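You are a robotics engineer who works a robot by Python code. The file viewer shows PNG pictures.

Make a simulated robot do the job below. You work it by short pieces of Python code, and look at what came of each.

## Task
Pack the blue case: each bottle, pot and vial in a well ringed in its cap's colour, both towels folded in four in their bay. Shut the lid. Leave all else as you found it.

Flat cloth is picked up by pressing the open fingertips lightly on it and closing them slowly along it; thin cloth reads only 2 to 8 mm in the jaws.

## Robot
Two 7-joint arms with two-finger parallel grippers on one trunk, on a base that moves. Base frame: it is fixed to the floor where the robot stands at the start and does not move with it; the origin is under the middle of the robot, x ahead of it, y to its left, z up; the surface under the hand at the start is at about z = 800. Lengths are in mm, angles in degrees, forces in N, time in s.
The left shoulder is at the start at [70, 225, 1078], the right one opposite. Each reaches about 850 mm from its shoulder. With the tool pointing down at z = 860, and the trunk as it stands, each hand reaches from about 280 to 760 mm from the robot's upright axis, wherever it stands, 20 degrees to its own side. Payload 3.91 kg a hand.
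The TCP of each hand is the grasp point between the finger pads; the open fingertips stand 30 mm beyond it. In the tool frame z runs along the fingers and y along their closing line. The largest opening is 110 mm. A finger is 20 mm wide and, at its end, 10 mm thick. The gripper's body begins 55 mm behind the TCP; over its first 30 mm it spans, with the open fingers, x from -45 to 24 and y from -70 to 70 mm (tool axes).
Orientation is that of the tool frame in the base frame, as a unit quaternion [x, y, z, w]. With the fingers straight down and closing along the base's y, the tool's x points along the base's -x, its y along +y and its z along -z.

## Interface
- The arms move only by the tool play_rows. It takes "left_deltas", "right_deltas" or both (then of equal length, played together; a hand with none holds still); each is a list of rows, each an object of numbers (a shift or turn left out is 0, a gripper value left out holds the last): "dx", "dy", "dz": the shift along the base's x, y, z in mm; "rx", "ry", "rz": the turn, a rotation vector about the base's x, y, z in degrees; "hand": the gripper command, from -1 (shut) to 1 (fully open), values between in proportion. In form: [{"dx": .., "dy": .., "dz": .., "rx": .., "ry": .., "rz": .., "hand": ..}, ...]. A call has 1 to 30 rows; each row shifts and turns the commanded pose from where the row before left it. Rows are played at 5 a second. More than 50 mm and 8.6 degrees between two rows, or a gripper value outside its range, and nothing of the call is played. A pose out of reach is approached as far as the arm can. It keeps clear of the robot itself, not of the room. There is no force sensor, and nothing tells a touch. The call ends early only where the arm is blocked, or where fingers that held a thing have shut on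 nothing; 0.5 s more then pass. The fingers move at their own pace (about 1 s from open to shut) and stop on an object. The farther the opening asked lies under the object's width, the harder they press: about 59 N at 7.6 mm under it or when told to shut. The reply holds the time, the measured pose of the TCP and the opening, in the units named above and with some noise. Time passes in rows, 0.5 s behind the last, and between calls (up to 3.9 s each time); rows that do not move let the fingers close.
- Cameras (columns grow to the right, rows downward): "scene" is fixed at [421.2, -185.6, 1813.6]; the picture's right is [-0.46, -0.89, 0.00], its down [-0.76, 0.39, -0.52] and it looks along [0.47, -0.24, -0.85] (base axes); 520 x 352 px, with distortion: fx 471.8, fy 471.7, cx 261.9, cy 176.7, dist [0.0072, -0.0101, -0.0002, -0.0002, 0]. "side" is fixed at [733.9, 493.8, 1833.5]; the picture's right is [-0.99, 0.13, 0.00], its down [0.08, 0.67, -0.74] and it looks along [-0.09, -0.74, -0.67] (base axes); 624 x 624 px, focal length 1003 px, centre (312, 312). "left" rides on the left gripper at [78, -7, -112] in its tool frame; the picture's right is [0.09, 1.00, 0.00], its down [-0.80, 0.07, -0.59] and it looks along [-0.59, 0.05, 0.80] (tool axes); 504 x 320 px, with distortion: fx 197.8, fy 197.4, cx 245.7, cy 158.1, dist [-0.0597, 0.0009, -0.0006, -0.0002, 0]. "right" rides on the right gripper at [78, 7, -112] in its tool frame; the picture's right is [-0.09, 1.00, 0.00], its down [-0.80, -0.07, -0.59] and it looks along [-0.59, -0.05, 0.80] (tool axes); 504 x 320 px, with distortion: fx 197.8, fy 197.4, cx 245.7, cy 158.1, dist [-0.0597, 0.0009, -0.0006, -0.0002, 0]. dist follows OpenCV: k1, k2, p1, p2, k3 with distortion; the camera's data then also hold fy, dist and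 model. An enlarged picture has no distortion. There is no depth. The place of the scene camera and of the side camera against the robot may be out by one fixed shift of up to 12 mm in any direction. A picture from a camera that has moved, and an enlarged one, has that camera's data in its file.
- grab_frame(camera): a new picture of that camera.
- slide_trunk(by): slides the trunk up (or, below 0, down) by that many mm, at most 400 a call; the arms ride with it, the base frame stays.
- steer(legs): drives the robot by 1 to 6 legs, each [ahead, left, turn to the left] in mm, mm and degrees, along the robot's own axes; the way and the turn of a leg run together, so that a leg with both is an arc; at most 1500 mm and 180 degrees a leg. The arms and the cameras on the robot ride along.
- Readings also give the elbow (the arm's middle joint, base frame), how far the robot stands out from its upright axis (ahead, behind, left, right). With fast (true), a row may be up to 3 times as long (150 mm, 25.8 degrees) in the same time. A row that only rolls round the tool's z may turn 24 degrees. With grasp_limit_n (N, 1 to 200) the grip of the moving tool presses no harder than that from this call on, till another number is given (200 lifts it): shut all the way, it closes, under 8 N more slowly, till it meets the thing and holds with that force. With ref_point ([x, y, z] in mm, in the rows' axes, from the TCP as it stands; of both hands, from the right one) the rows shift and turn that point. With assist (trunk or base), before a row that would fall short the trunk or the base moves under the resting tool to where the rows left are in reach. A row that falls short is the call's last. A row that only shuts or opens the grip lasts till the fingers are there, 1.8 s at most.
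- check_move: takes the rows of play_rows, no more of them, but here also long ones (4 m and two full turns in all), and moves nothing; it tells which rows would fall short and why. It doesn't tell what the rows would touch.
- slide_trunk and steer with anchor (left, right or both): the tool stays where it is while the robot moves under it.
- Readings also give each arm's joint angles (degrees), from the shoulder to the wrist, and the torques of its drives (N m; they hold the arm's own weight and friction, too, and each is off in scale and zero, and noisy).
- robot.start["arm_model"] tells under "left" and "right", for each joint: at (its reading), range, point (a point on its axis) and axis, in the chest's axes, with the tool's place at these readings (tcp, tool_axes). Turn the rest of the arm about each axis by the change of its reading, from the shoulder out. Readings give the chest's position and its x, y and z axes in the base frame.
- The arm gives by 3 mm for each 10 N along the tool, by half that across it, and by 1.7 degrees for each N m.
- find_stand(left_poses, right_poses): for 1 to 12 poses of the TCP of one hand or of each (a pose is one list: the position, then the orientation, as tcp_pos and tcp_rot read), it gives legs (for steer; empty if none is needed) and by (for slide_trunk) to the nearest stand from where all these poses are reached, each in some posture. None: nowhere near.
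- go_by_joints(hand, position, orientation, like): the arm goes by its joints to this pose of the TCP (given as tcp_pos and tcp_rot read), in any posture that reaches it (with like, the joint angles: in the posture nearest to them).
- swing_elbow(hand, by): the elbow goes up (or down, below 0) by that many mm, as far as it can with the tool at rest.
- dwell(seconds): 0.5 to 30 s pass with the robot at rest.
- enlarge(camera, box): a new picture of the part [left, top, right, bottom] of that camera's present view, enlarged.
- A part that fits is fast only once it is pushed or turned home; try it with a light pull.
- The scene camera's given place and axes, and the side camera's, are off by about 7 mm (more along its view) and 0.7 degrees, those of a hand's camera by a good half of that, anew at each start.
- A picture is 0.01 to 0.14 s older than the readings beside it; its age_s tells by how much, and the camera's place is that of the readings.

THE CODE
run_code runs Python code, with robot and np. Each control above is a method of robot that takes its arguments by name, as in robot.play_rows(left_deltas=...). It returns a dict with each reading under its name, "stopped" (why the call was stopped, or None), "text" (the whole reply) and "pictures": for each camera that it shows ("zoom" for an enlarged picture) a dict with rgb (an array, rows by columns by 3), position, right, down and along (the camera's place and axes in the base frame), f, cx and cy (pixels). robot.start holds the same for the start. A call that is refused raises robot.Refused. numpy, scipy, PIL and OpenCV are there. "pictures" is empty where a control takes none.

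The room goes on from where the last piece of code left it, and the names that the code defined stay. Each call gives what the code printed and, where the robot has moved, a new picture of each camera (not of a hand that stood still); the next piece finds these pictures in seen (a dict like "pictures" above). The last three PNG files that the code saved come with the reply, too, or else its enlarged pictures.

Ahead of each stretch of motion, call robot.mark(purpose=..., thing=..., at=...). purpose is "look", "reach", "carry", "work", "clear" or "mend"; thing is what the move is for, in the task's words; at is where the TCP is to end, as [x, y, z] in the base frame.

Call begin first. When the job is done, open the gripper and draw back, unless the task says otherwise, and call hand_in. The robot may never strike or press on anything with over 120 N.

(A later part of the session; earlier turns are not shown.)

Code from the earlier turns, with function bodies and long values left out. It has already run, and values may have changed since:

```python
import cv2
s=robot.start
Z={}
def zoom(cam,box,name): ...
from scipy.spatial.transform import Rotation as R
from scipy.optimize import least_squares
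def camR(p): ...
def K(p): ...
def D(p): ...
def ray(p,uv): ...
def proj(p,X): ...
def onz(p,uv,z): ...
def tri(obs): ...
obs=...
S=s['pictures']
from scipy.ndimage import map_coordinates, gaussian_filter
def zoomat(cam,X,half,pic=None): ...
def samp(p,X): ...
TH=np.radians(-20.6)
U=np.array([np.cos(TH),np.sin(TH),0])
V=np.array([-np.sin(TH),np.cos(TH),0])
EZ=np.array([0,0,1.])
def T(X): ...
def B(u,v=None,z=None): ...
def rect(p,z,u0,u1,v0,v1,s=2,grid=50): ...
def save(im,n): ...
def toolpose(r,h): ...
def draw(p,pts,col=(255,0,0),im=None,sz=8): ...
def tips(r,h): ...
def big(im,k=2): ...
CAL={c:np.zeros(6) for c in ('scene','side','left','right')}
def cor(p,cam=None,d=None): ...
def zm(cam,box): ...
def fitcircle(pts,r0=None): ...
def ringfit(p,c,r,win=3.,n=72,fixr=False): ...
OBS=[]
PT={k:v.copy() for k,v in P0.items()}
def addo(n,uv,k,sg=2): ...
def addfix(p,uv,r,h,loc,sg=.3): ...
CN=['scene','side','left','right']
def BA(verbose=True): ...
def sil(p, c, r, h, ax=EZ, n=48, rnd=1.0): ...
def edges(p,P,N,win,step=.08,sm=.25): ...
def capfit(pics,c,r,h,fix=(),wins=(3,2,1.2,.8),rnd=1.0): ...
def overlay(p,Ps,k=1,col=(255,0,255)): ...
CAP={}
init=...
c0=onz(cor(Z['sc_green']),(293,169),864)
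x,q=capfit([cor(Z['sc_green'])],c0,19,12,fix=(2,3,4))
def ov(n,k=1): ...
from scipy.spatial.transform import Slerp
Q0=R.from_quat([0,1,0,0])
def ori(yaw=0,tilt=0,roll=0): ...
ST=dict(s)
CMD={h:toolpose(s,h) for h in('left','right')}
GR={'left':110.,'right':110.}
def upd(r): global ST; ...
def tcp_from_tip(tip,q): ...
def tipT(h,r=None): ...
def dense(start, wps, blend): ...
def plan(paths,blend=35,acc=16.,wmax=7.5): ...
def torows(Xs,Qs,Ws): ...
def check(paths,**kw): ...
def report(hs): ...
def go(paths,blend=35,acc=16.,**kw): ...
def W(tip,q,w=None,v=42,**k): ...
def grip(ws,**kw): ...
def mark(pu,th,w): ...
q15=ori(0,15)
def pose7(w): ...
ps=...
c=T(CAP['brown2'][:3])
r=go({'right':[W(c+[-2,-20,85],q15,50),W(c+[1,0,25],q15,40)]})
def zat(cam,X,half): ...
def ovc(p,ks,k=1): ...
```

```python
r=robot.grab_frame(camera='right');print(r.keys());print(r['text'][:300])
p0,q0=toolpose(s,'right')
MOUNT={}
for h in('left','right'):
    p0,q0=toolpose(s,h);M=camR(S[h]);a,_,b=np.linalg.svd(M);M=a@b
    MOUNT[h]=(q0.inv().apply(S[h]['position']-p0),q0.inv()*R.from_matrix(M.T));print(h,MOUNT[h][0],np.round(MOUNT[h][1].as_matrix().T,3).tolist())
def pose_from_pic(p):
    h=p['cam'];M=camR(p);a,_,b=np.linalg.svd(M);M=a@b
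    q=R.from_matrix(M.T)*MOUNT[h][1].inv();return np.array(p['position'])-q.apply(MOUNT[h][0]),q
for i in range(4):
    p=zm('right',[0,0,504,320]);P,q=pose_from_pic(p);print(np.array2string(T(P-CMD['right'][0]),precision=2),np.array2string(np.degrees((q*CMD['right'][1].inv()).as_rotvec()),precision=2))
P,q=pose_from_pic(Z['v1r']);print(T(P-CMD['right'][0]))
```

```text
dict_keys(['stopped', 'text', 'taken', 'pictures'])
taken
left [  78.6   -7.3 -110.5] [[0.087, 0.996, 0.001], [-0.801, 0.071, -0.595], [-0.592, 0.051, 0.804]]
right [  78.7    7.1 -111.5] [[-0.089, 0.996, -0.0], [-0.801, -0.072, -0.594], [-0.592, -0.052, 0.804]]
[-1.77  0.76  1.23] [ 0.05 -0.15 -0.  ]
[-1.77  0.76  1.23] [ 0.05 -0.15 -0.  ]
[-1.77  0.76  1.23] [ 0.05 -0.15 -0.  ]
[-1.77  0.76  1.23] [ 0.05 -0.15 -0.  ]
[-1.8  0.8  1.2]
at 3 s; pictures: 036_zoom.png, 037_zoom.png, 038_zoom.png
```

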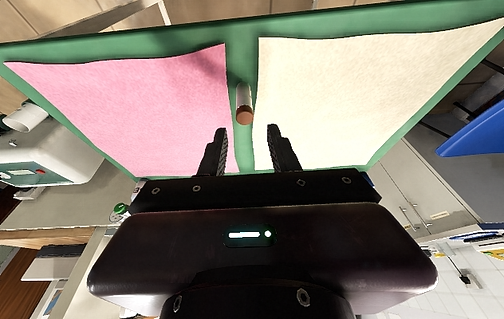

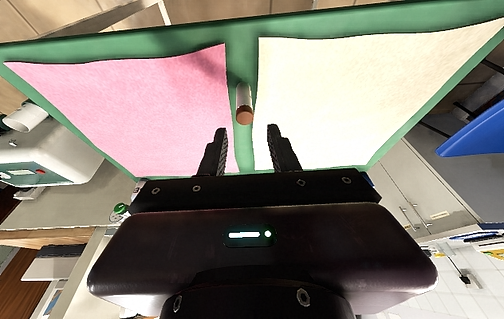

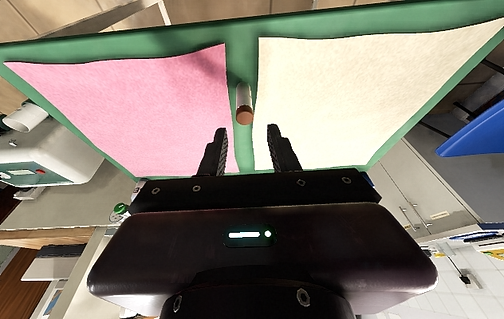

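```python
MOUNT['right']=(np.array([78.4,7.0,-111.7]),MOUNT['right'][1]);MOUNT['left']=(np.array([78.4,-7.0,-111.4]),MOUNT['left'][1])
def ideal(sy):
    al=np.array([-.592,-sy*.0527,.8042]);al/=np.linalg.norm(al);rt=np.array([-sy*.0889,.996,0]);rt-=al*(rt@al);rt/=np.linalg.norm(rt)
    return R.from_matrix(np.array([rt,np.cross(al,rt),al]).T)
MOUNT['right']=(MOUNT['right'][0],ideal(1));MOUNT['left']=(MOUNT['left'][0],ideal(-1))
FIX=[]
def addpad(p,uv,h,w,sx,sy,sg=.3,pose=None):
    P,q=pose or pose_from_pic(p);FIX.append((p,np.array(uv,float),(P,q,w,sx,sy),sg))
k=1.6
for n,uv,sx,sy in [('rf1',(457,91),1,-1),('rf1',(489,199),-1,-1),('rf2',(204,93.6),1,1),('rf2',(187,205.6),-1,1),('lf1',(400,66),1,-1),('lf1',(415,183),-1,-1),('lf2',(223,77.6),1,1),('lf2',(187,183.6),-1,1)]:
    addpad(Z[n],np.array(uv)/k,None,110,sx,sy)
addpad(Z['sfr'],(114,238),None,110,-1,-1,.8,pose_from_pic(S['right']));addpad(Z['sfr'],(202,231),None,110,1,-1,.8,pose_from_pic(S['right']))
addpad(Z['v1s'],(474,284),None,110,-1,-1,1,pose_from_pic(S['left']));addpad(Z['v1s'],(587,274),None,110,1,-1,1,pose_from_pic(S['left']))
addpad(Z['v1s'],(293,200),None,41,-1,-1,.8,pose_from_pic(Z['v1r']))
addpad(Z['v1r'],(173,224),None,41,1,-1);addpad(Z['v1r'],(346,210),None,41,1,1)
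PAD=np.array([0.,10.])
def BA(verbose=True,show=None):
    global PAD
    names=sorted({o[2] for o in OBS}); names=[n for n in names if sum(o[2]==n for o in OBS)>1]
    ix={n:i for i,n in enumerate(names)};L=[o for o in OBS if o[2] in ix]
    def pre(p,uv):
        M=camR(p);a,_,b=np.linalg.svd(M);M=a@b
        n=cv2.undistortPoints(np.array(uv,float).reshape(1,1,2),K(p),D(p)).ravel();d=np.r_[n,1];d/=np.linalg.norm(d)
        return M,np.array(p['position'],float),d,CN.index(p['cam'])
    A=[pre(o[0],o[1]) for o in L+FIX]
    M=np.array([a[0] for a in A]);O=np.array([a[1] for a in A]);Dd=np.array([a[2] for a in A]);C=np.array([a[3] for a in A])
    # one small pose slip per hand-camera stop
    keys={};VI=[]
    for o,c_ in zip(L+FIX,C): VI.append(keys.setdefault(tuple(np.round(o[0]['position'],0)),len(keys)) if c_>1 else -1)
    VI=np.array(VI);own=np.array([False]*len(L)+[o[0]['cam'] in('left','right') for o in FIX]);VI[own]=-1;nv=len(keys)
    I=np.array([ix[o[2]] for o in L]);sg=np.array([o[3]*.35 for o in L]+[o[3] for o in FIX])
    F0=np.array([o[2][0]+o[2][1].apply([0,o[2][4]*o[2][2]/2,30]) for o in FIX]);Fy=np.array([o[2][1].apply([0,o[2][4],0]) for o in FIX]);Fx=np.array([o[2][1].apply([o[2][3],0,0]) for o in FIX])
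    pri=np.array([[9,9,11,.7,.7,.7]]*2+[[4,4,4,.4,.4,.4]]*2);npt=3*len(names);wi=[ix[n] for n in names if n.startswith('w_')]
    def raw(x):
        d=x[:24].reshape(4,6);X=np.vstack([x[26:26+npt].reshape(-1,3)[I],F0+Fy*x[24]+Fx*x[25]]);sl=np.vstack([x[26+npt:].reshape(-1,3),[0,0,0]])[VI]
        Y=np.einsum('nij,nj->ni',M,X-O-sl)-d[C,:3];Y=R.from_rotvec(np.radians(d[C,3:])).apply(Y)
        return np.cross(Y,Dd)
    def f(x):
        wz=x[26:26+npt].reshape(-1,3)[wi,2]
        return np.r_[(raw(x)/sg[:,None]).ravel(),(x[:24].reshape(4,6)/pri).ravel(),x[24]/.7,(x[25]-10)/.7,x[26+npt:]/.5,(wz-wz.mean())/.1]
    x0=np.r_[np.concatenate([CAL[c] for c in CN]),PAD,np.concatenate([PT[n] for n in names]),np.zeros(3*nv)]
    r=least_squares(f,x0,loss='soft_l1',f_scale=1.5,x_scale='jac',max_nfev=40)
    for i,c in enumerate(CN): CAL[c]=r.x[6*i:6*i+6]
    PAD=r.x[24:26]
    for n in names: PT[n]=r.x[26+3*ix[n]:29+3*ix[n]]
    for n in names:
        if n in CAP: CAP[n][:3]=PT[n]
    e=np.linalg.norm(raw(r.x),axis=1)
    if verbose:
        for c in CN: print(c,np.array2string(CAL[c],precision=2))
        for n in names:
            if show is None or n in show: print(n,T(PT[n]),np.array([e[i] for i,o in enumerate(L) if o[2]==n]))
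        print('fix',e[len(L):],'pad',PAD,'slip',T(r.x[26+npt:].reshape(-1,3)).round(1).tolist())
def addcap(p,k,sg=.7,minq=.55):
    x=CAP[k];y,q=capfit([cor(p)],x[:3],x[3],x[4],fix=(2,3,4))
    if q[0]>=minq: addo(p,proj(cor(p),y[:3]),k,sg)
    return k,T(y[:3]),q[0]
OBS=[o for o in OBS if o[2] not in CAP]
for k in CAP:
    if k=='green': continue
    for n in dict(yellow=['sc_b1','sd_b1'],red=['sc_b1','sd_b1'],orange=['sc_b1','sd_b1'],black=['sc_b1','sd_b1'],pink=['sc_b1','sd_b1'],brown1=['sc_b2','sd_b2'],white=['sc_b2','sd_b2'],blue=['sc_b2','sd_b2'],purple=['sc_b2','sd_b2','rf1'],brown2=['sd_b3','r_v','l_c','v1r'])[k]:
        a=addcap(Z[n],k)
        if k in('brown2','purple'): print(n,a)
Z['v1t']=zm('right',[170,0,330,100])
addo('sd_b3',(535,519),'cream_nr',1);addo('sd_b3',(535,388),'pink_nl',1)
def corner(p,uv,w=5):
    g=cv2.cvtColor(p['rgb'],cv2.COLOR_RGB2GRAY);c=cv2.cornerSubPix(g,np.array([[uv]],np.float32)-.5,(w,w),(-1,-1),(3,40,.01)).ravel()+.5
    return c if np.linalg.norm(c-uv)<w else np.array(uv)
BA()
save(draw(cor(Z['v1t']),[PT['cream_nr'],PT['pink_nl']]),'a')
```

```text
sc_b2 ('purple', array([ 721.2, -480. ,  875.3]), 1.0)
sd_b2 ('purple', array([ 722.1, -480.2,  875.3]), 0.92)
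rf1 ('purple', array([ 724.4, -478.5,  875.3]), 0.88)
sd_b3 ('brown2', array([ 482.4, -189.4,  870.9]), 0.98)
r_v ('brown2', array([ 483.7, -189.5,  870.9]), 1.0)
l_c ('brown2', array([ 482.7, -189.1,  870.9]), 0.98)
v1r ('brown2', array([ 482.5, -190. ,  870.9]), 0.94)
scene [ 0.56 -1.53  3.31  0.41 -0.32 -0.26]
side [ 4.97 11.41  0.66 -0.25 -0.2  -0.12]
left [ 0.59 -2.93  1.22 -0.39 -0.21  0.24]
right [-4.9   1.41 -2.71  0.23  0.15  0.15]
black [ 849.2 -325.9  867.7] [0.1 0.1]
blue [ 735.5 -380.   881.1] [0. 0.]
brown1 [ 796.  -378.1  871.4] [0. 0.]
brown2 [ 481.6 -189.9  871.6] [0.2 0.2 0.1 0.1]
cream_fl [698.8  92.8 806.2] [0.7 0.5 0.5]
cream_fr [ 693.2 -176.5  806. ] [0.2 1.  0.5 0.5 1. ]
cream_nl [426.1 102.3 804.7] [0.1 0.1]
cream_nr [ 422.4 -168.3  806.8] [0.4 0.1 0.2 0.1]
orange [ 912.4 -317.2  875.8] [0.1 0.1]
pink [ 846.7 -388.4  869.8] [0. 0.]
pink_fl [ 697.2 -217.1  804.5] [0.5 0.7 0.4 0.9 1.7]
pink_fr [ 693.2 -487.5  803.7] [0.3 0.6]
pink_nl [ 424.9 -208.   805.2] [0.  0.1 0. ]
purple [ 721.  -477.9  878.9] [0.1 0.1 0. ]
red [ 904.2 -379.   865.7] [0.1 0.1]
w_b1 [ 888.8 -251.   831.1] [0.1 0.  0. ]
w_b2 [ 831.1 -250.7  831.1] [0.1 0.1 0. ]
w_b3 [ 773.3 -250.4  831.1] [0.1 0.3 0.1]
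w_black [ 831.3 -201.8  831.1] [0.1 0.1 0. ]
w_blue [774.2 -91.5 831.1] [0.1 0.1]
w_green [889.9 -92.2 831.1] [0.1 0.1]
w_orange [ 889.5 -147.1  831.1] [0.1 0.1]
w_pink [832.1 -91.8 831.1] [0.1 0.1]
w_purple [ 831.6 -146.9  831.1] [0.1 0.1 0.1]
w_red [ 889.2 -202.1  831.1] [0. 0. 0.]
w_white [ 773.5 -201.5  831.1] [0.2 0.1 0. ]
w_yellow [ 774.  -146.5  831.1] [0.1 0.2 0.1]
white [ 770.3 -433.   883.1] [0. 0.]
yellow [ 939.5 -432.9  863.9] [0. 0.]
fix [0.1 0.1 0.2 0.1 0.  0.1 0.  0.1 0.6 0.3 1.3 0.5 0.4 0.  0.1] pad [0.7 9.5] slip [[-0.1, -0.0, 0.0], [-0.2, -0.1, 0.0], [0.2, -0.0, 0.2]]
at 3 s; pictures: a.png
```

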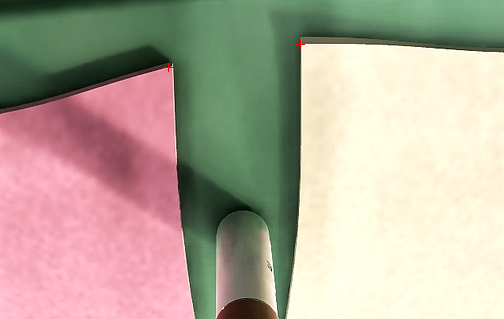

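```python
def hp(h):
    p=robot.grab_frame(camera=h)['pictures'][h];p['cam']=h;return pose_from_pic(p)
def sync(*hs):
    for h in hs: CMD[h]=hp(h)
def report(hs):
    for h in hs:
        p,q=hp(h);print(h,'tip',T(p+q.apply([0,0,30])),'err',np.array2string(T(p-CMD[h][0]),precision=2),np.array2string(T(np.degrees((q*CMD[h][1].inv()).as_rotvec())),precision=2),'w',ST[h+'_gripper_width'],'J',np.array(ST[h+'_joint angles']).round())
sync('right')
c=T(CAP['brown2'][:3]);w=W(c+[1.5,0,-19],q15,36,v=22)
mark('reach','brown-capped vial',w)
go({'right':[w]})
grip({'right':0},grasp_limit_n=18)
Z['g1r']=zat('right',B(c+[0,0,-30]),70);Z['g1s']=zat('side',B(c+[0,0,-20]),55)
save(draw(cor(Z['g1r']),tips(ST,'right'),im=ovc(Z['g1r'],['brown2'])),'a');save(draw(cor(Z['g1s']),tips(ST,'right'),im=ovc(Z['g1s'],['brown2'])),'b')
```

```text
4 rows, t 4.5
right tip [ 482.8 -190.2  852.7] err [-0.3  -0.32  0.17] [-0.1   0.11 -0.  ] w 34.9 J [ -2. 122.   2. 136. -62.   8. 163.]
right tip [ 483.6 -189.9  852.7] err [ 0.55 -0.03  0.19] [-0.01  0.1   0.03] w 20.0 J [ -2. 122.   2. 136. -62.   8. 163.]
at 6 s; pictures: scene, right, side, a.png, b.png
```

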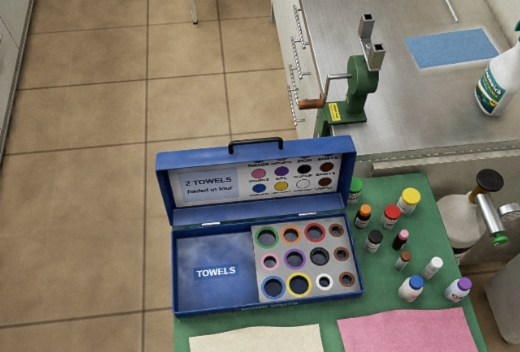

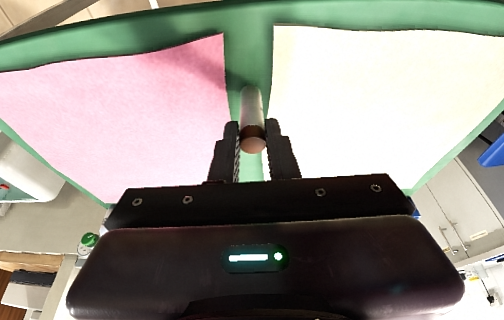

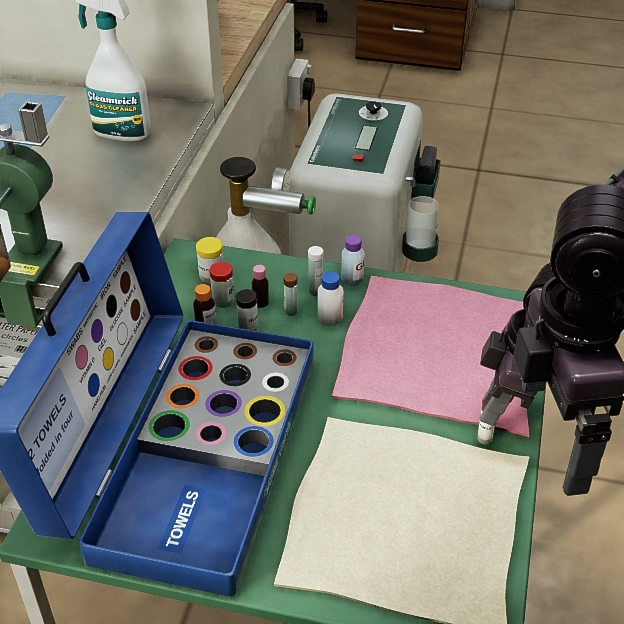

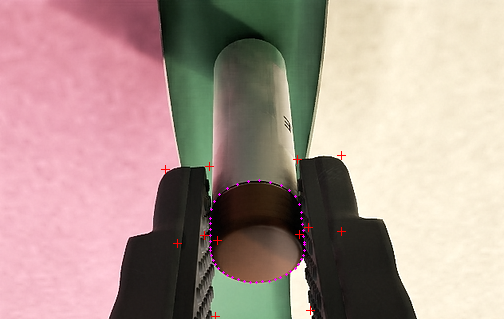

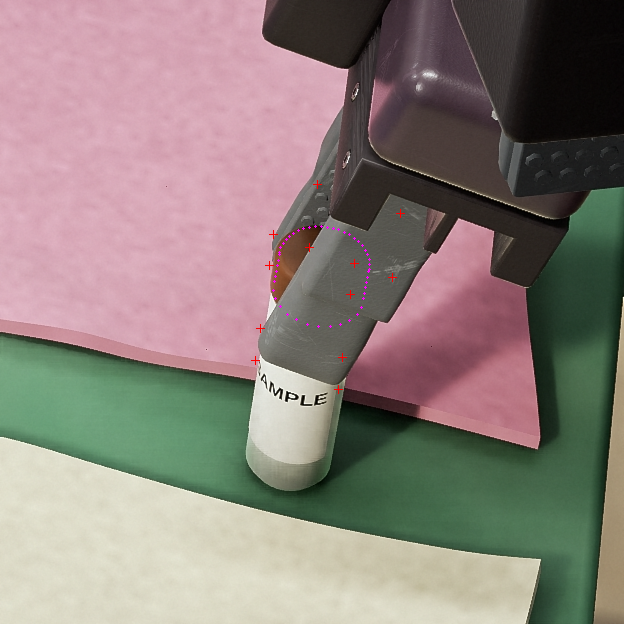

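```python
def silbody(p,b,ax,r,L0,L1,rnd=2.5,n=14):
    # foot arc and side lines of a body: foot centre b, axis ax (up)
    b=np.array(b,float);o=np.array(p['position'])-b;e1=o-ax*(o@ax);dd=np.linalg.norm(e1);e1/=dd;e2=np.cross(ax,e1);a0=np.arccos(min(r/dd,1))
    P=[];N=[]
    for a in np.linspace(-a0*.92,a0*.92,n+4):
        d=np.cos(a)*e1+np.sin(a)*e2;q=b+(r-rnd)*d+rnd*ax
        nn=np.cross(np.array(p['position'])-q,np.cross(ax,d));nn/=np.linalg.norm(nn)
        if nn@(d-ax)<0: nn=-nn
        P.append(q+rnd*nn);N.append(nn)
    for sg in(-1,1):
        d=np.cos(a0)*e1+sg*np.sin(a0)*e2
        for t in np.linspace(L0,L1,n): P.append(b+r*d+t*ax);N.append(d)
    return np.array(P),np.array(N)
def bodyfit(pics,b,r,L1,sg=(4,4,4,.001,.001,2,1.5),rnd=2.5,ax0=EZ,wins=(2.5,1.5,1,.7)):
    x=np.array([*b,0,0,r,rnd],float);x0=x.copy();sg=np.array(sg,float)
    def mdl(p,y):
        ax=ax0+(U*y[3]+V*y[4])*np.pi/180;ax=ax/np.linalg.norm(ax)
        return silbody(p,y[:3],ax,y[5],4,L1,y[6])
    for w in wins:
        E=[]
        for p in pics:
            P,N=mdl(p,x);t,ok=edges(p,P,N,w);E.append((P+N*t[:,None],N,ok))
        def f(y): return np.concatenate([((mdl(p,y)[0]-Q)*N).sum(1)[ok] for p,(Q,N,ok) in zip(pics,E)]+[(y-x0)/sg*.25])
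        x=least_squares(f,x,loss='cauchy',f_scale=max(.2,w/5)).x
    return x,[round(float((np.abs(((mdl(p,x)[0]-Q)*N).sum(1))[ok]<.35).sum()/len(ok)),2) for p,(Q,N,ok) in zip(pics,E)],[mdl(p,x)[0] for p in pics]
pics=[cor(Z['g1r']),cor(Z['g1s'])]
x,q,Ps=bodyfit(pics,[*CAP['brown2'][:2],801],10,25);print(T(x[:3]),np.array2string(x[3:],precision=2),q)
save(np.hstack([overlay(pics[0],[Ps[0]],2)[:624],overlay(pics[1],[Ps[1]])]),'a')
BR=dict(brown1=10,brown2=10,white=11,black=15,red=17,yellow=20,green=20,orange=16,pink=13,purple=17.5,blue=19)
for k,ns in dict(brown1=['sd_b2','sc_b2'],blue=['sd_b2','sc_b2'],purple=['sd_b2','sc_b2','rf1'],pink=['sd_b1','sc_b1'],red=['sd_b1','sc_b1']).items():
    x,q,Ps=bodyfit([cor(Z[n]) for n in ns],[*CAP[k][:2],801],BR[k],35);print(k,T(x[:3]),T(CAP[k][:3]),np.array2string(x[5:],precision=2),q)
```

```text
[ 482.1 -189.4  801.4] [ 0.   -0.   10.09  2.26] [1.0, 1.0]
brown1 [ 796.  -378.1  800.6] [ 796.  -378.1  871.4] [10.08  2.89] [0.93, 0.89]
blue [ 735.3 -380.3  801. ] [ 735.5 -380.   881.1] [19.15  1.66] [0.78, 1.0]
purple [ 720.8 -477.5  799.6] [ 721.  -477.9  878.9] [17.55  4.42] [0.96, 0.72, 0.96]
pink [ 846.9 -389.   803.2] [ 846.7 -388.4  869.8] [12.88 -2.45] [0.67, 0.93]
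red [ 904.  -379.   799.5] [ 904.2 -379.   865.7] [17.05  4.82] [0.85, 0.89]
at 6 s; pictures: a.png
```

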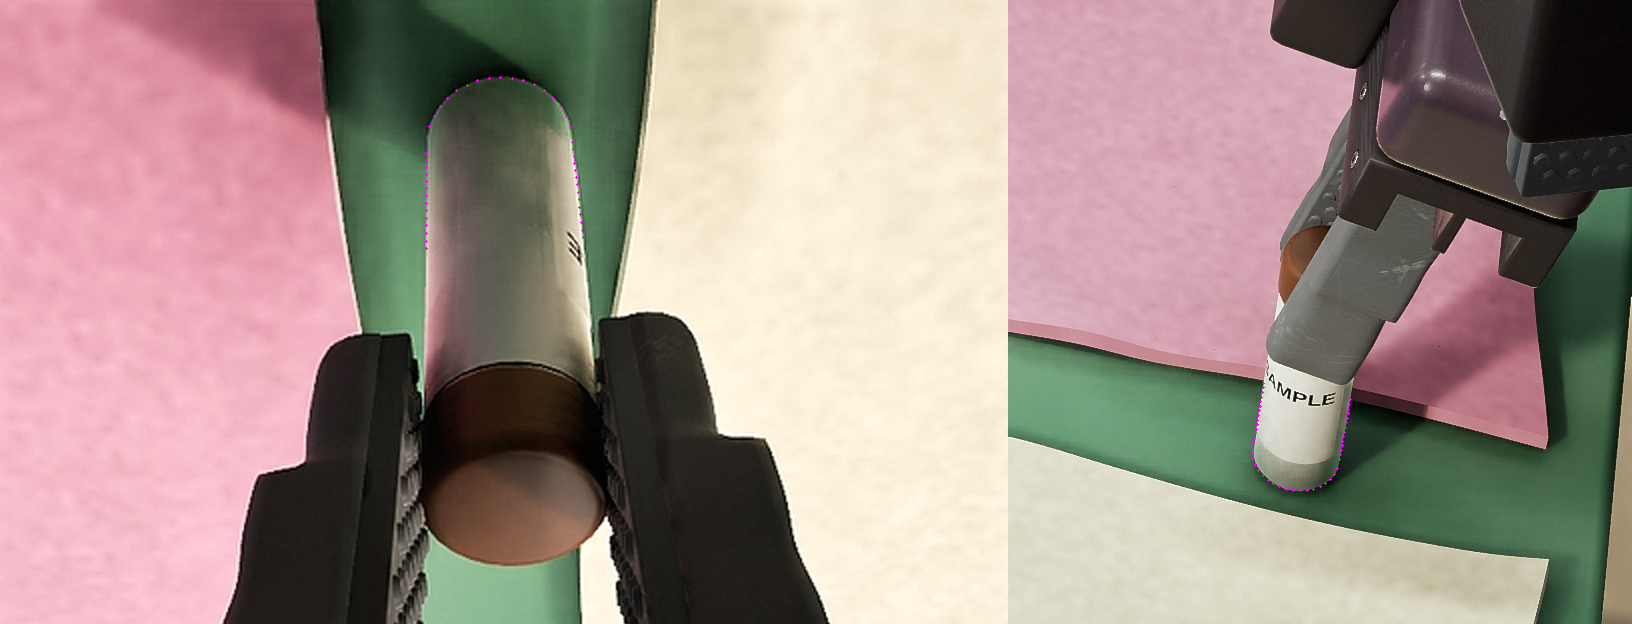

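```python
HELD={}
def sethold(k,foot,ax=EZ,pose=None):
    P,q=pose or hp('right');HELD.update(k=k,foot=q.inv().apply(np.array(foot)-P),ax=q.inv().apply(ax))
sethold('brown2',B(482,-189.6,801))
sync('right')
mark('carry','brown-capped vial',W(T(PT['w_b2'])+[0,0,25],q15))
go({'right':[W([486,-190,885],q15,v=30),W([525,-175,960],q15)]})
def leg_to(u,v,hd):
    x,y,h=ST['robot x, y, heading'];g=B(u,v,0)[:2]-[x,y];dh=np.degrees(TH)+hd-h;a=np.radians(h+dh/2)
    d=np.array([[np.cos(a),np.sin(a)],[-np.sin(a),np.cos(a)]])@g/np.sinc(np.radians(dh)/2/np.pi)
    return [float(d[0]),float(d[1]),float(dh)]
lg=leg_to(150,-190,35);print(lg)
r=upd(robot.steer(legs=[lg]));print(r['text']);print(T([*r['robot x, y, heading'][:2],0]))
sync('right','left');report(['right','left'])
```

```text
6 rows, t 7.8
right tip [ 524.1 -175.5  960. ] err [-0.83 -0.47  0.01] [-0.02  0.12  0.05] w 20.0 J [ -1. 132.  14. 124. -66.  27. 160.]
[41.427274192210106, -238.96060438883268, 14.499999999999998]
time: 9.6
left_tcp_pos: [513.6, -174.7, 1177.9]
left_tcp_rot: [-0.132, 0.991, 0.002, -0.001]
left_gripper_width: 110.0
left_joint angles: [167.6, -9.6, -141.0, 76.1, -17.0, 88.1, -156.9]
left_joint torques: [10.25, 9.09, -0.51, -8.59, -0.11, 0.09, -0.04]
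left_elbow: [175.0, -39.0, 1361.0]
right_tcp_pos: [571.5, -460.6, 988.7]
right_tcp_rot: [0.048, 0.99, -0.005, 0.129]
right_gripper_width: 20.0
right_joint angles: [-0.7, 132.4, 14.6, 123.6, -65.9, 27.1, 160.5]
right_joint torques: [7.72, 9.38, 5.67, -4.61, 0.21, -0.26, 0.06]
right_elbow: [277.0, -639.0, 1283.0]
trunk travel left (down, up): [-573.0, 367.0]
robot x, y, heading: [72.8, -234.5, 14.9]
stands out: [490.0, 260.0, 280.0, 530.0]
chest position: [78.6, -238.9, 1077.4]
chest axes: [[0.9659, 0.2588, -0.0036], [-0.2587, 0.9659, 0.0051], [0.0048, -0.004, 1.0]]
[ 150.7 -193.9    0. ]
right tip [ 704.3 -228.2  959.5] err [0. 0. 0.] [0. 0. 0.] w 20.0 J [ -1. 132.  15. 124. -66.  27. 160.]
left tip [ 541.9   16.7 1147.1] err [0. 0. 0.] [0. 0. 0.] w 110.0 J [ 168.  -10. -141.   76.  -17.   88. -157.]
at 10 s; pictures: scene, right, left, side
```

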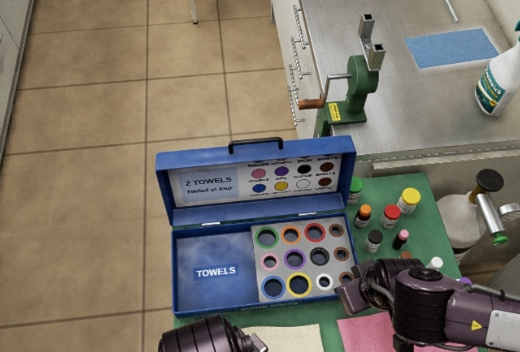

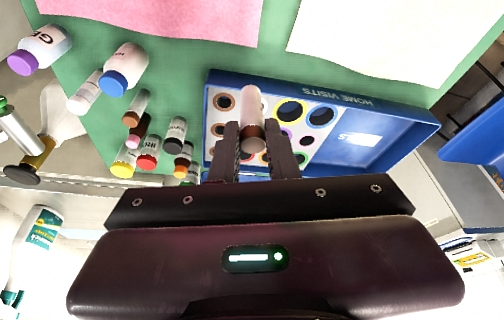

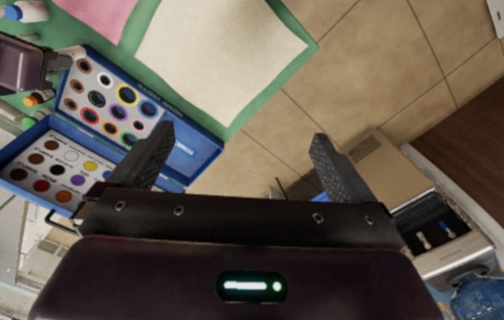

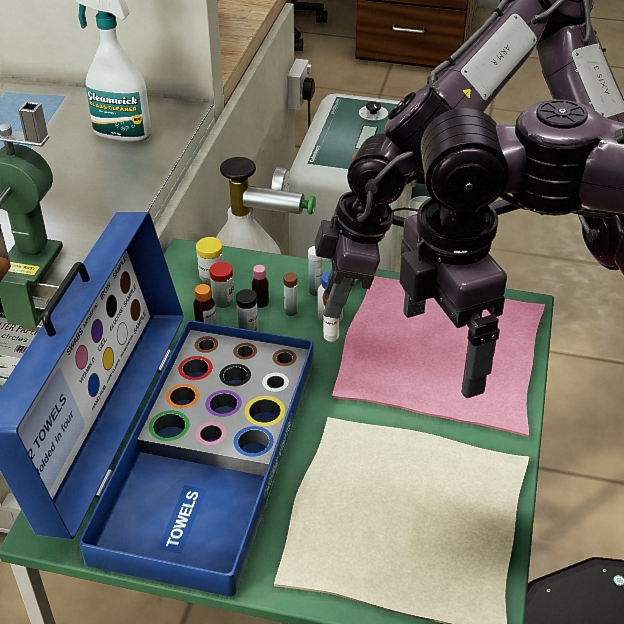

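```python
def zat(cam,X,half):
    if cam in('left','right'): pic=robot.grab_frame(camera=cam)['pictures'][cam];pic['cam']=cam
    else: pic=S[cam]
    u=proj(cor(pic),X);H,W_=pic['rgb'].shape[:2];hw=half;hh=half*H/W_
    l=np.clip(u[0]-hw,0,W_-2*hw);t=np.clip(u[1]-hh,0,H-2*hh)
    return zm(cam,[l,t,l+2*hw,t+2*hh])
RO=dict(green=27,orange=23,red=24,b1=17,pink=20,purple=24.5,black=22,b2=17,blue=26,yellow=27,white=18.1,b3=17)
def seewells(p,add=False,minq=.5,win=2.5,ks=None):
    out={}
    for k in ks or RO:
        f=ringfit(cor(p),PT['w_'+k],RO[k],win,fixr=True)
        if f and f[2]>=minq:
            out[k]=T(f[0]-PT['w_'+k])[:2]
            if add: addo(p,proj(cor(p),f[0]),'w_'+k,.6)
            print(' ',k,np.array2string(out[k],precision=2),round(f[2],2),end=';')
    print();return out
Z['a1']=zat('right',PT['w_white'],75);Z['a2']=zat('right',CAP['brown1'][:3],85);Z['a3']=zat('left',PT['w_black'],75);Z['a4']=zat('right',CAP['red'][:3],50)
seewells(Z['a1'],True);seewells(Z['a3'],True)
for k in('purple','white','blue','brown1'): print(addcap(Z['a2'],k))
for k in('pink','black','red','yellow','orange'): print(addcap(Z['a4'],k))
BA()
save(np.vstack([np.hstack([Z['a1']['rgb'],ovc(Z['a2'],CAP)]),np.hstack([ovc(Z['a3'],CAP),ovc(Z['a4'],CAP)])]),'a')
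```

```text
pink [ 1.49 -1.56] 0.86;  b2 [ 0.6 -1.2] 0.69;  blue [ 1.4  -1.46] 0.68;  yellow [ 1.11 -1.21] 0.81;  b3 [ 0.55 -0.95] 1.0;
  green [-0.37 -0.71] 0.71;  orange [-0.26 -0.89] 0.89;  red [ 0.1  -0.75] 0.75;  b1 [ 0.09 -0.7 ] 0.99;  pink [-0.27 -1.02] 0.96;  purple [-0.08 -0.71] 0.99;  black [-0.04 -0.67] 0.89;  b2 [ 0.02 -0.66] 1.0;  blue [-0.35 -1.01] 0.86;  yellow [-0.18 -0.72] 0.85;  white [ 0.06 -0.61] 1.0;  b3 [ 0.03 -0.61] 0.92;
('purple', array([ 721. , -477.9,  878.9]), 0.0)
('white', array([ 770.1, -432.7,  883.1]), 0.92)
('blue', array([ 735.6, -379.7,  881.1]), 1.0)
('brown1', array([ 796.2, -378. ,  871.4]), 0.96)
('pink', array([ 846.6, -389. ,  869.8]), 1.0)
('black', array([ 849.4, -326.7,  867.7]), 0.98)
('red', array([ 904.3, -380. ,  865.7]), 0.96)
('yellow', array([ 939.2, -434. ,  863.9]), 0.96)
('orange', array([ 912.9, -318.5,  875.8]), 1.0)
scene [-0.2   3.15  3.54  0.11 -0.41 -0.33]
side [ 4.12  9.22 -1.85 -0.17 -0.22 -0.23]
left [ 0.59 -3.24  0.99 -0.26 -0.2   0.16]
right [-4.87  1.8  -2.82  0.11  0.15  0.22]
black [ 850.  -326.8  866.9] [0.1 0.1 0. ]
blue [ 735.8 -380.3  880.7] [0.1 0.1 0.1]
brown1 [ 796.5 -378.6  871. ] [0.1 0.  0.2]
brown2 [ 481.7 -189.9  870.8] [0.1 0.2 0.1 0. ]
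cream_fl [700.4  92.4 804.8] [1.1 0.7 0.6]
cream_fr [ 693.9 -176.9  805.1] [0.2 0.9 1.1 0.5 1.1]
cream_nl [425.9 102.6 803.8] [0.8 0.4]
cream_nr [ 422.3 -168.3  805.7] [0.5 0.2 0.1 0.1]
orange [ 913.4 -318.4  875.1] [0.1 0.1 0.1]
pink [ 847.4 -389.5  869. ] [0.1 0.1 0. ]
pink_fl [ 697.6 -217.4  803.8] [0.5 0.7 0.7 0.7 2.3]
pink_fr [ 693.5 -487.9  803.2] [0.4 0.8]
pink_nl [ 424.7 -208.1  804. ] [0.2 0.1 0.1]
purple [ 721.1 -478.   878.8] [0.1 0.1 0.1]
red [ 905.2 -380.3  864.9] [0.1 0.1 0.1]
w_b1 [ 890.1 -252.2  830.1] [0.  0.1 0.  0.1]
w_b2 [ 832.1 -251.7  830.1] [0.1 0.1 0.  0.1 0.1]
w_b3 [ 774.1 -251.2  830.1] [0.1 0.1 0.  0.1 0.1]
w_black [ 832.5 -202.7  830.1] [0.1 0.1 0.1 0. ]
w_blue [775.4 -92.3 830.1] [0.1 0.2 0.1 0.2]
w_green [891.4 -93.  830.1] [0.2 0.1 0.1]
w_orange [ 890.9 -148.2  830.1] [0.  0.1 0. ]
w_pink [833.4 -92.8 830.1] [0.  0.2 0.1 0.1]
w_purple [ 832.9 -147.8  830.1] [0.1 0.1 0.1 0. ]
w_red [ 890.6 -203.2  830.1] [0.1 0.1 0.  0.1]
w_white [ 774.5 -202.2  830.1] [0.1 0.  0.1 0.1]
w_yellow [ 775.  -147.3  830.1] [0.  0.2 0.2 0.  0.1]
white [ 770.6 -433.6  882.5] [0.  0.1 0.1]
yellow [ 940.5 -434.6  862.9] [0.1 0.  0.1]
fix [0.  0.1 0.2 0.1 0.1 0.1 0.1 0.1 0.4 0.4 1.3 0.4 0.5 0.1 0.1] pad [0.8 9.5] slip [[-0.2, -0.1, -0.1], [0.4, -0.2, -0.1], [-0.0, -0.0, -0.0], [-0.3, 0.2, 0.2], [0.2, 0.1, 0.2]]
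at 10 s; pictures: a.png
```

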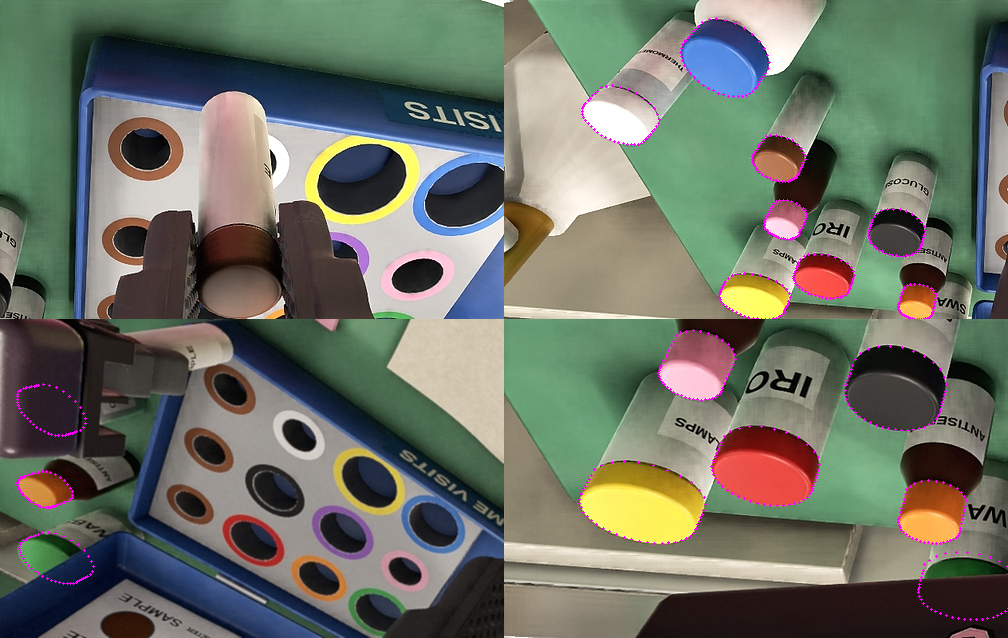

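```python
def Wf(footT,q,w=None,v=42,**k):
    a=q.apply(HELD['ax']);c_=np.cross(a,EZ);q=R.from_rotvec(c_)*q
    return dict(p=B(footT)-q.apply(HELD['foot']),q=q,w=w,v=v,**k)
def wT(k,z): x=T(PT['w_'+k]);return np.array([x[0],x[1],z])
def measure(well,L1=None,tag='a'):
    k=HELD['k'];P,q=hp('right');f=P+q.apply(HELD['foot']);ax=q.apply(HELD['ax'])
    a=zat('right',f+[0,0,12],62);b=zat('side',f+[0,0,10],52);pics=[cor(a),cor(b)]
    L1=L1 or max(14,min(30,(P+q.apply([0,0,30]))[2]-f[2]-22))
    x,qq,Ps=bodyfit(pics,f,BR[k],L1,sg=(1.5,1.5,.7,1,1,.05,.3),ax0=ax,wins=(1.8,1.2,.8,.6))
    ax2=ax+(U*x[3]+V*x[4])*np.pi/180
    print('foot pred',T(f),'meas',T(x[:3]),'tilt',np.degrees(T(ax2)[:2]),qq,'well',T(PT['w_'+well]))
    print(' hand:',end='');dh=seewells(a,win=1.8,minq=.3);print(' side:',end='');ds=seewells(b,win=1.8,minq=.3)
    def ring(k_,r): an=np.arange(40)*np.pi/20;return PT['w_'+k_]+r*np.c_[np.cos(an),np.sin(an),0*an]
    save(np.hstack([overlay(pics[0],[Ps[0],ring(well,RO[well])],2)[:624],overlay(pics[1],[Ps[1],ring(well,RO[well])])]),tag)
    return dict(foot=x[:3],ax=ax2/np.linalg.norm(ax2),q=qq,a=a,b=b,dh=dh,ds=ds,pose=(P,q))
sync('right')
mark('carry','brown-capped vial',Wf(wT('b2',803),q15))
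go({'right':[Wf(wT('b2',885)+[-6,0,0],q15),Wf(wT('b2',842),q15,v=25)]})
m=measure('b2')
```

```text
7 rows, t 11.3
right tip [ 832.5 -251.7  893.8] err [-1.19  0.48  0.04] [-0.27 -0.01 -0.03] w 20.0 J [-27. 131.  18.  98. -63.  19. 159.]
foot pred [ 830.9 -251.6  842. ] meas [ 831.1 -251.5  841.2] tilt [ 0.4 -0.2] [0.93, 1.0] well [ 832.1 -251.7  830.1]
 hand:  red [-0.07 -0.43] 0.69;  b1 [-1.4  -0.14] 0.36;  black [ 0.09 -0.53] 0.74;  b2 [-0.13 -0.38] 0.79;
 side:  red [-0.16 -0.06] 0.56;  b1 [-0.   -0.01] 1.0;  black [0.06 0.03] 1.0;  b2 [0.01 0.12] 0.86;  white [0.1  0.02] 0.92;  b3 [0.12 0.02] 0.9;
at 11 s; pictures: scene, right, side, a.png
```

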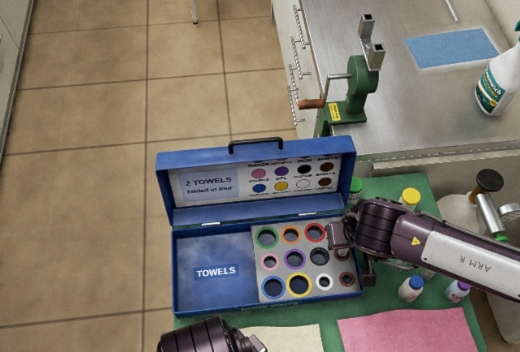

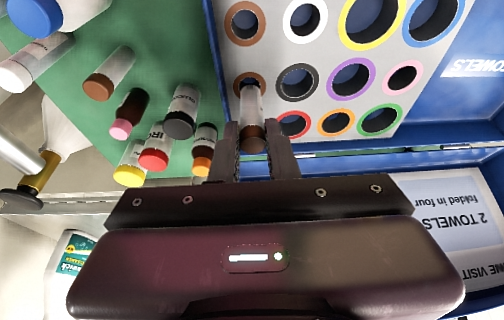

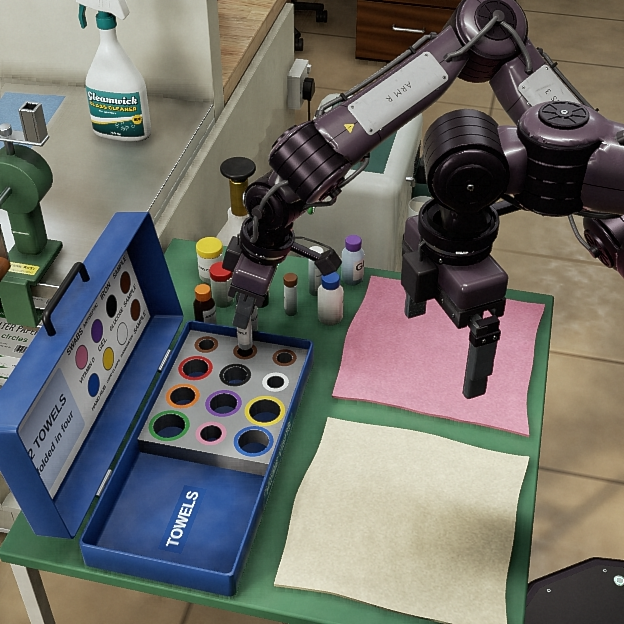

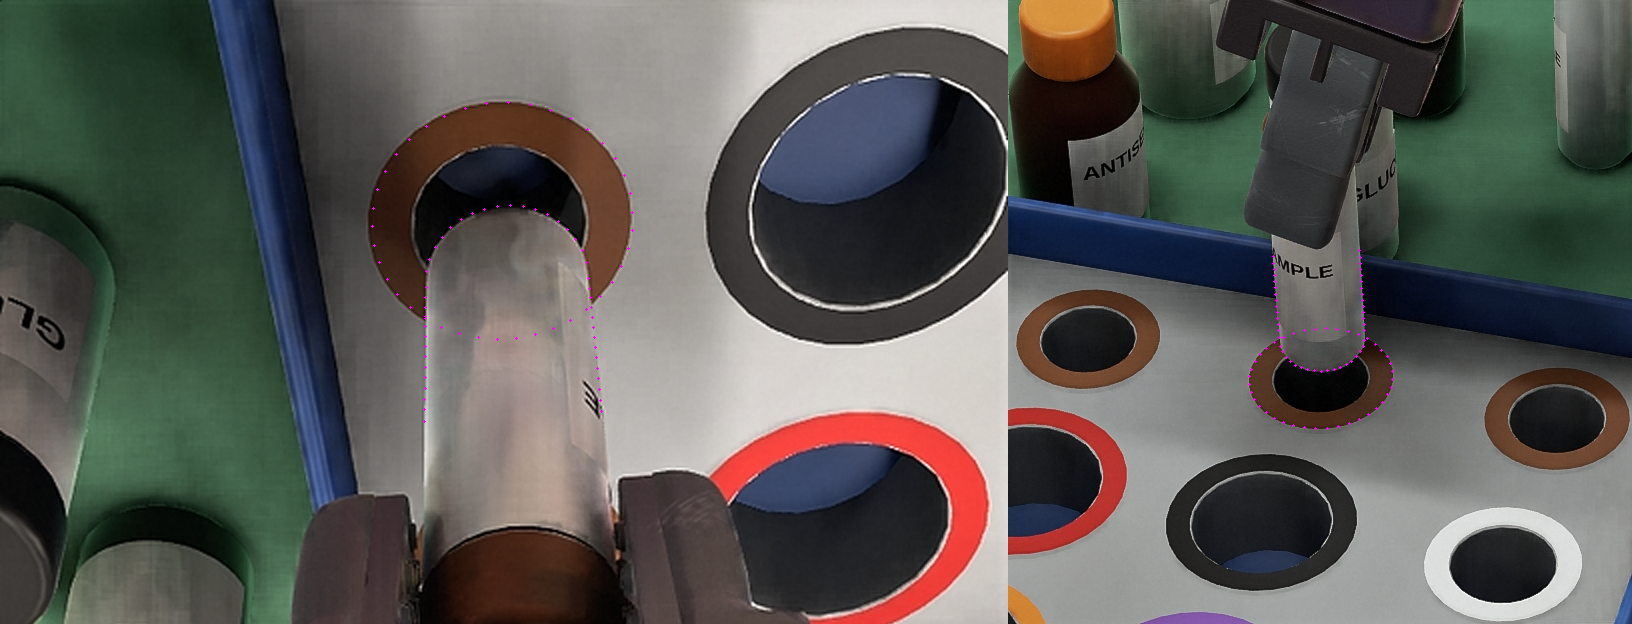

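```python
p=cor(m['a'])
for uv in [(850,203),(790,196),(920,172)]:
    d=ray(p,np.array(uv)/2);o=p['position'];c_=PT['w_black'];a=d[:2]@d[:2];b_=d[:2]@(o-c_)[:2];cc=((o-c_)[:2]**2).sum()-16**2
    t=(-b_+np.sqrt(b_*b_-a*cc))/a;print('floor z',(o+t*d)[2])
HELD['foot']=m['pose'][1].inv().apply(np.r_[m['foot'][:2],841.8]-m['pose'][0])
sync('right')
off=np.array([-.2,-.25,0])
go({'right':[Wf(wT('b2',834)+off,q15,v=8,b=2),Wf(wT('b2',822)+off,q15,v=7,b=0),Wf(wT('b2',805)+off,q15,v=12)]})
P,q=hp('right');f=P+q.apply(HELD['foot']);print('foot',T(f))
a=zat('right',f+[0,0,40],62);b=zat('side',f+[0,0,40],52)
def capnow():
    P,q=hp('right');f=P+q.apply(HELD['foot']);ax=q.apply(HELD['ax']);k=HELD['k'];return f+ax*(CAP[k][2]-800.2),ax
cc,ax=capnow()
save(np.hstack([overlay(cor(a),[sil(cor(a),cc,CAP['brown2'][3],12,ax)[0]],2)[:624],b['rgb']]),'a')
print(ST['right_joint torques'])
```

```text
floor z 804.7956697345052
floor z 804.0665621061006
floor z 805.5154343162358
5 rows, t 12.8
right tip [ 832.8 -251.8  857. ] err [-0.55  0.52  0.02] [ 0.24  0.   -0.02] w 20.0 J [-31. 129.  18.  99. -59.  15. 160.]
foot [ 831.4 -251.1  805. ]
[12.99, 9.38, 6.14, -3.81, 0.32, -0.4, 0.08]
at 13 s; pictures: scene, right, side, a.png
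```

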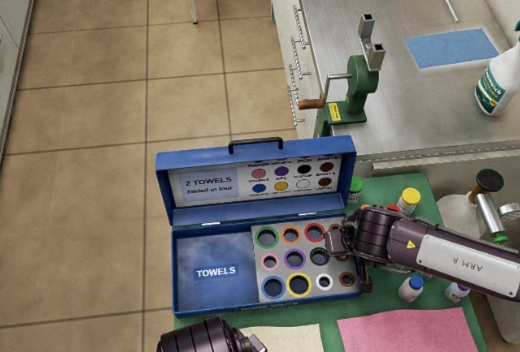

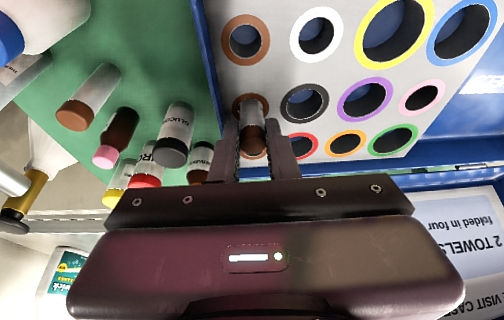

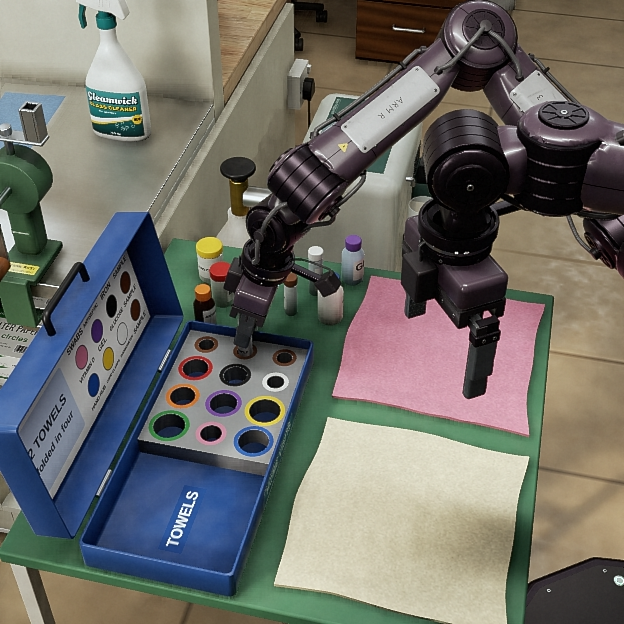

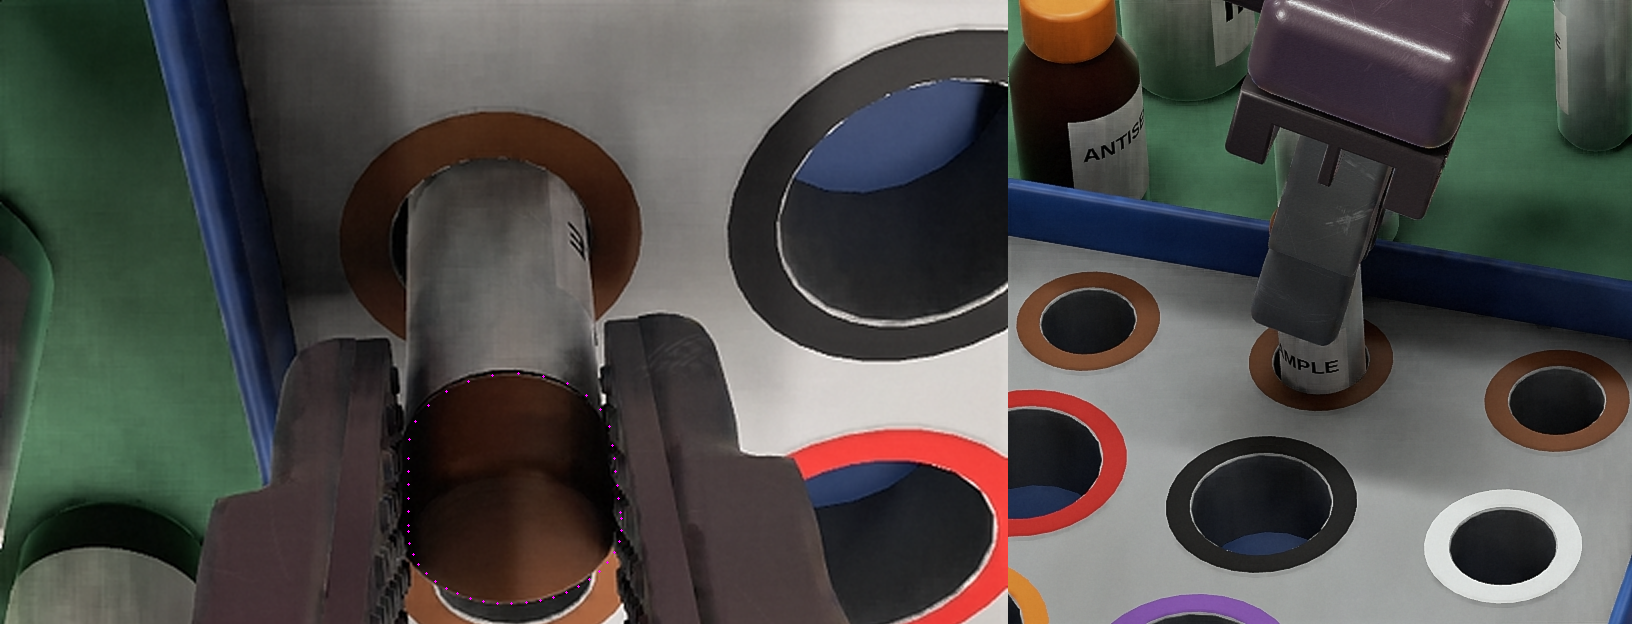

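```python
LOC={k:np.r_[T(CAP[k][:3])[:2],800.2] for k in CAP};HT={k:CAP[k][2]-800.2 for k in CAP}
LOC['brown2']=wT('b2',804.3)
def sdbox(P,lo,hi):
    c=(np.array(lo)+hi)/2;h=(np.array(hi)-lo)/2;d=np.abs(P-c)-h
    return np.linalg.norm(np.maximum(d,0),axis=-1)+np.minimum(d.max(-1),0)
def sdcyl(P,c,r,z0,z1):
    d=np.stack([np.linalg.norm(P[...,:2]-c[:2],axis=-1)-r,np.abs(P[...,2]-(z0+z1)/2)-(z1-z0)/2],-1)
    return np.linalg.norm(np.maximum(d,0),axis=-1)+np.minimum(d.max(-1),0)
LA=np.radians(11.3)
def sdall(P,skip=()):
    o={}
    for k,c in LOC.items():
        if k in skip: continue
        top=c[2]+HT[k];o[k]=np.minimum(sdcyl(P,c,CAP[k][3],c[2],top),sdcyl(P,c,BR[k],c[2],top-CAP[k][4]-3))
    if 'case' not in skip:
        o['wall']=np.minimum.reduce([sdbox(P,[738,-281,800],[744,117,847]),sdbox(P,[921,-281,800],[928,117,847]),sdbox(P,[738,-281,800],[928,-275,847]),sdbox(P,[738,111,800],[928,117,847])])
    if 'lid' not in skip:
        a=P[...,0]-928;b=P[...,2]-848;L=np.stack([a*np.cos(LA)-b*np.sin(LA),P[...,1],a*np.sin(LA)+b*np.cos(LA)],-1)
        o['lid']=sdbox(L,[0,-281,0],[46,117,191])
    o['counter']=sdbox(P,[1062,-900,0],[1500,-260,905])
    return o
def boxpts(lo,hi,st=5):
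    g=[np.linspace(a,b,max(2,int((b-a)/st)+1)) for a,b in zip(lo,hi)];P=np.stack(np.meshgrid(*g,indexing='ij'),-1).reshape(-1,3)
    return P[((P==np.array(lo))|(P==np.array(hi))).any(1)]
BODY=np.vstack([boxpts([-45,-70,-85],[24,70,-55],9),boxpts([-48,-62,-135],[40,62,-85],12),boxpts([55,-28,-140],[103,28,-95],12),boxpts([-45,-45,-230],[45,45,-135],15)])
def handpts(w):
    F=np.vstack([boxpts([-10,0,5],[10,10,30]),boxpts([-10,0,-55],[10,16,5],7)])
    return np.vstack([F+[0,w/2,0],(F+[0,w/2,0])*[1,-1,1]])
def clear(paths,held=None,skip=(),wheld=None,**kw):
    res={}
    for h,(Xs,Qs,Ws) in plan(paths,**kw).items():
        n=len(Xs);tt=np.linspace(0,n-1,(n-1)*4+1);Q=Slerp(np.arange(n),Qs)(tt)
        for j,t in enumerate(tt):
            X=np.array([np.interp(t,np.arange(n),Xs[:,c]) for c in range(3)]);w=wheld or np.interp(t,np.arange(n),Ws)
            parts={'fing':handpts(w),'body':BODY}
            if held:
                ax=HELD['ax'];e1=np.cross(ax,[0,1,0]);e1/=np.linalg.norm(e1);e2=np.cross(ax,e1);an=np.arange(16)*np.pi/8
                parts['held']=np.vstack([HELD['foot']+ax*z+BR[held]*(np.outer(np.cos(an),e1)+np.outer(np.sin(an),e2)) for z in(0,15,30,45)])
            for pn,pp in parts.items():
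                for k,d in sdall(T(X+Q[j].apply(pp)),tuple(skip)+((held,) if held else ())).items():
                    if d.min()<res.get((pn,k),(99,))[0]: res[(pn,k)]=(round(float(d.min()),1),round(float(t),1))
    print('clear:',sorted([(v,k) for k,v in res.items() if v[0]<16]));return res
DEP=dict(brown1=19,brown2=19,white=19,black=16,red=16,yellow=16,green=16,orange=13,pink=13,purple=13,blue=13)
def reachpath(k,q=q15,prev=None,zs=903,extra=14):
    p,q_=CMD['right'];t=T(p+q_.apply([0,0,30]));c=T(CAP[k][:3]);d=T(q.apply([0,0,1]))*[1,1,0]
    g=c+d*DEP[k]*.35+[0,0,-DEP[k]];wo=2*CAP[k][3]+extra
    return [W([t[0],t[1],zs+8],q_,GR['right'],v=35,b=22),W([g[0],g[1],zs+8],q,wo,b=25),W(g,q,wo,v=25)]
mark('clear','brown-capped vial',CMD['right'][0]+[0,0,45])
grip({'right':30});sync('right')
pa={'right':reachpath('red',zs=890)};clear(pa);check(pa)
```

```text
right tip [ 833.2 -251.8  856.8] err [-0.12  0.54 -0.2 ] [ 0.25  0.07 -0.01] w 29.9 J [-31. 129.  18.  99. -59.  15. 160.]
clear: [((4.5, 1.5), ('fing', 'brown2')), ((7.0, 7.8), ('fing', 'red')), ((7.1, 0.0), ('fing', 'wall')), ((10.2, 9.0), ('fing', 'orange')), ((10.6, 7.8), ('fing', 'yellow'))]
9 rows: every row is in reach
at 14 s; pictures: scene, right, side
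```

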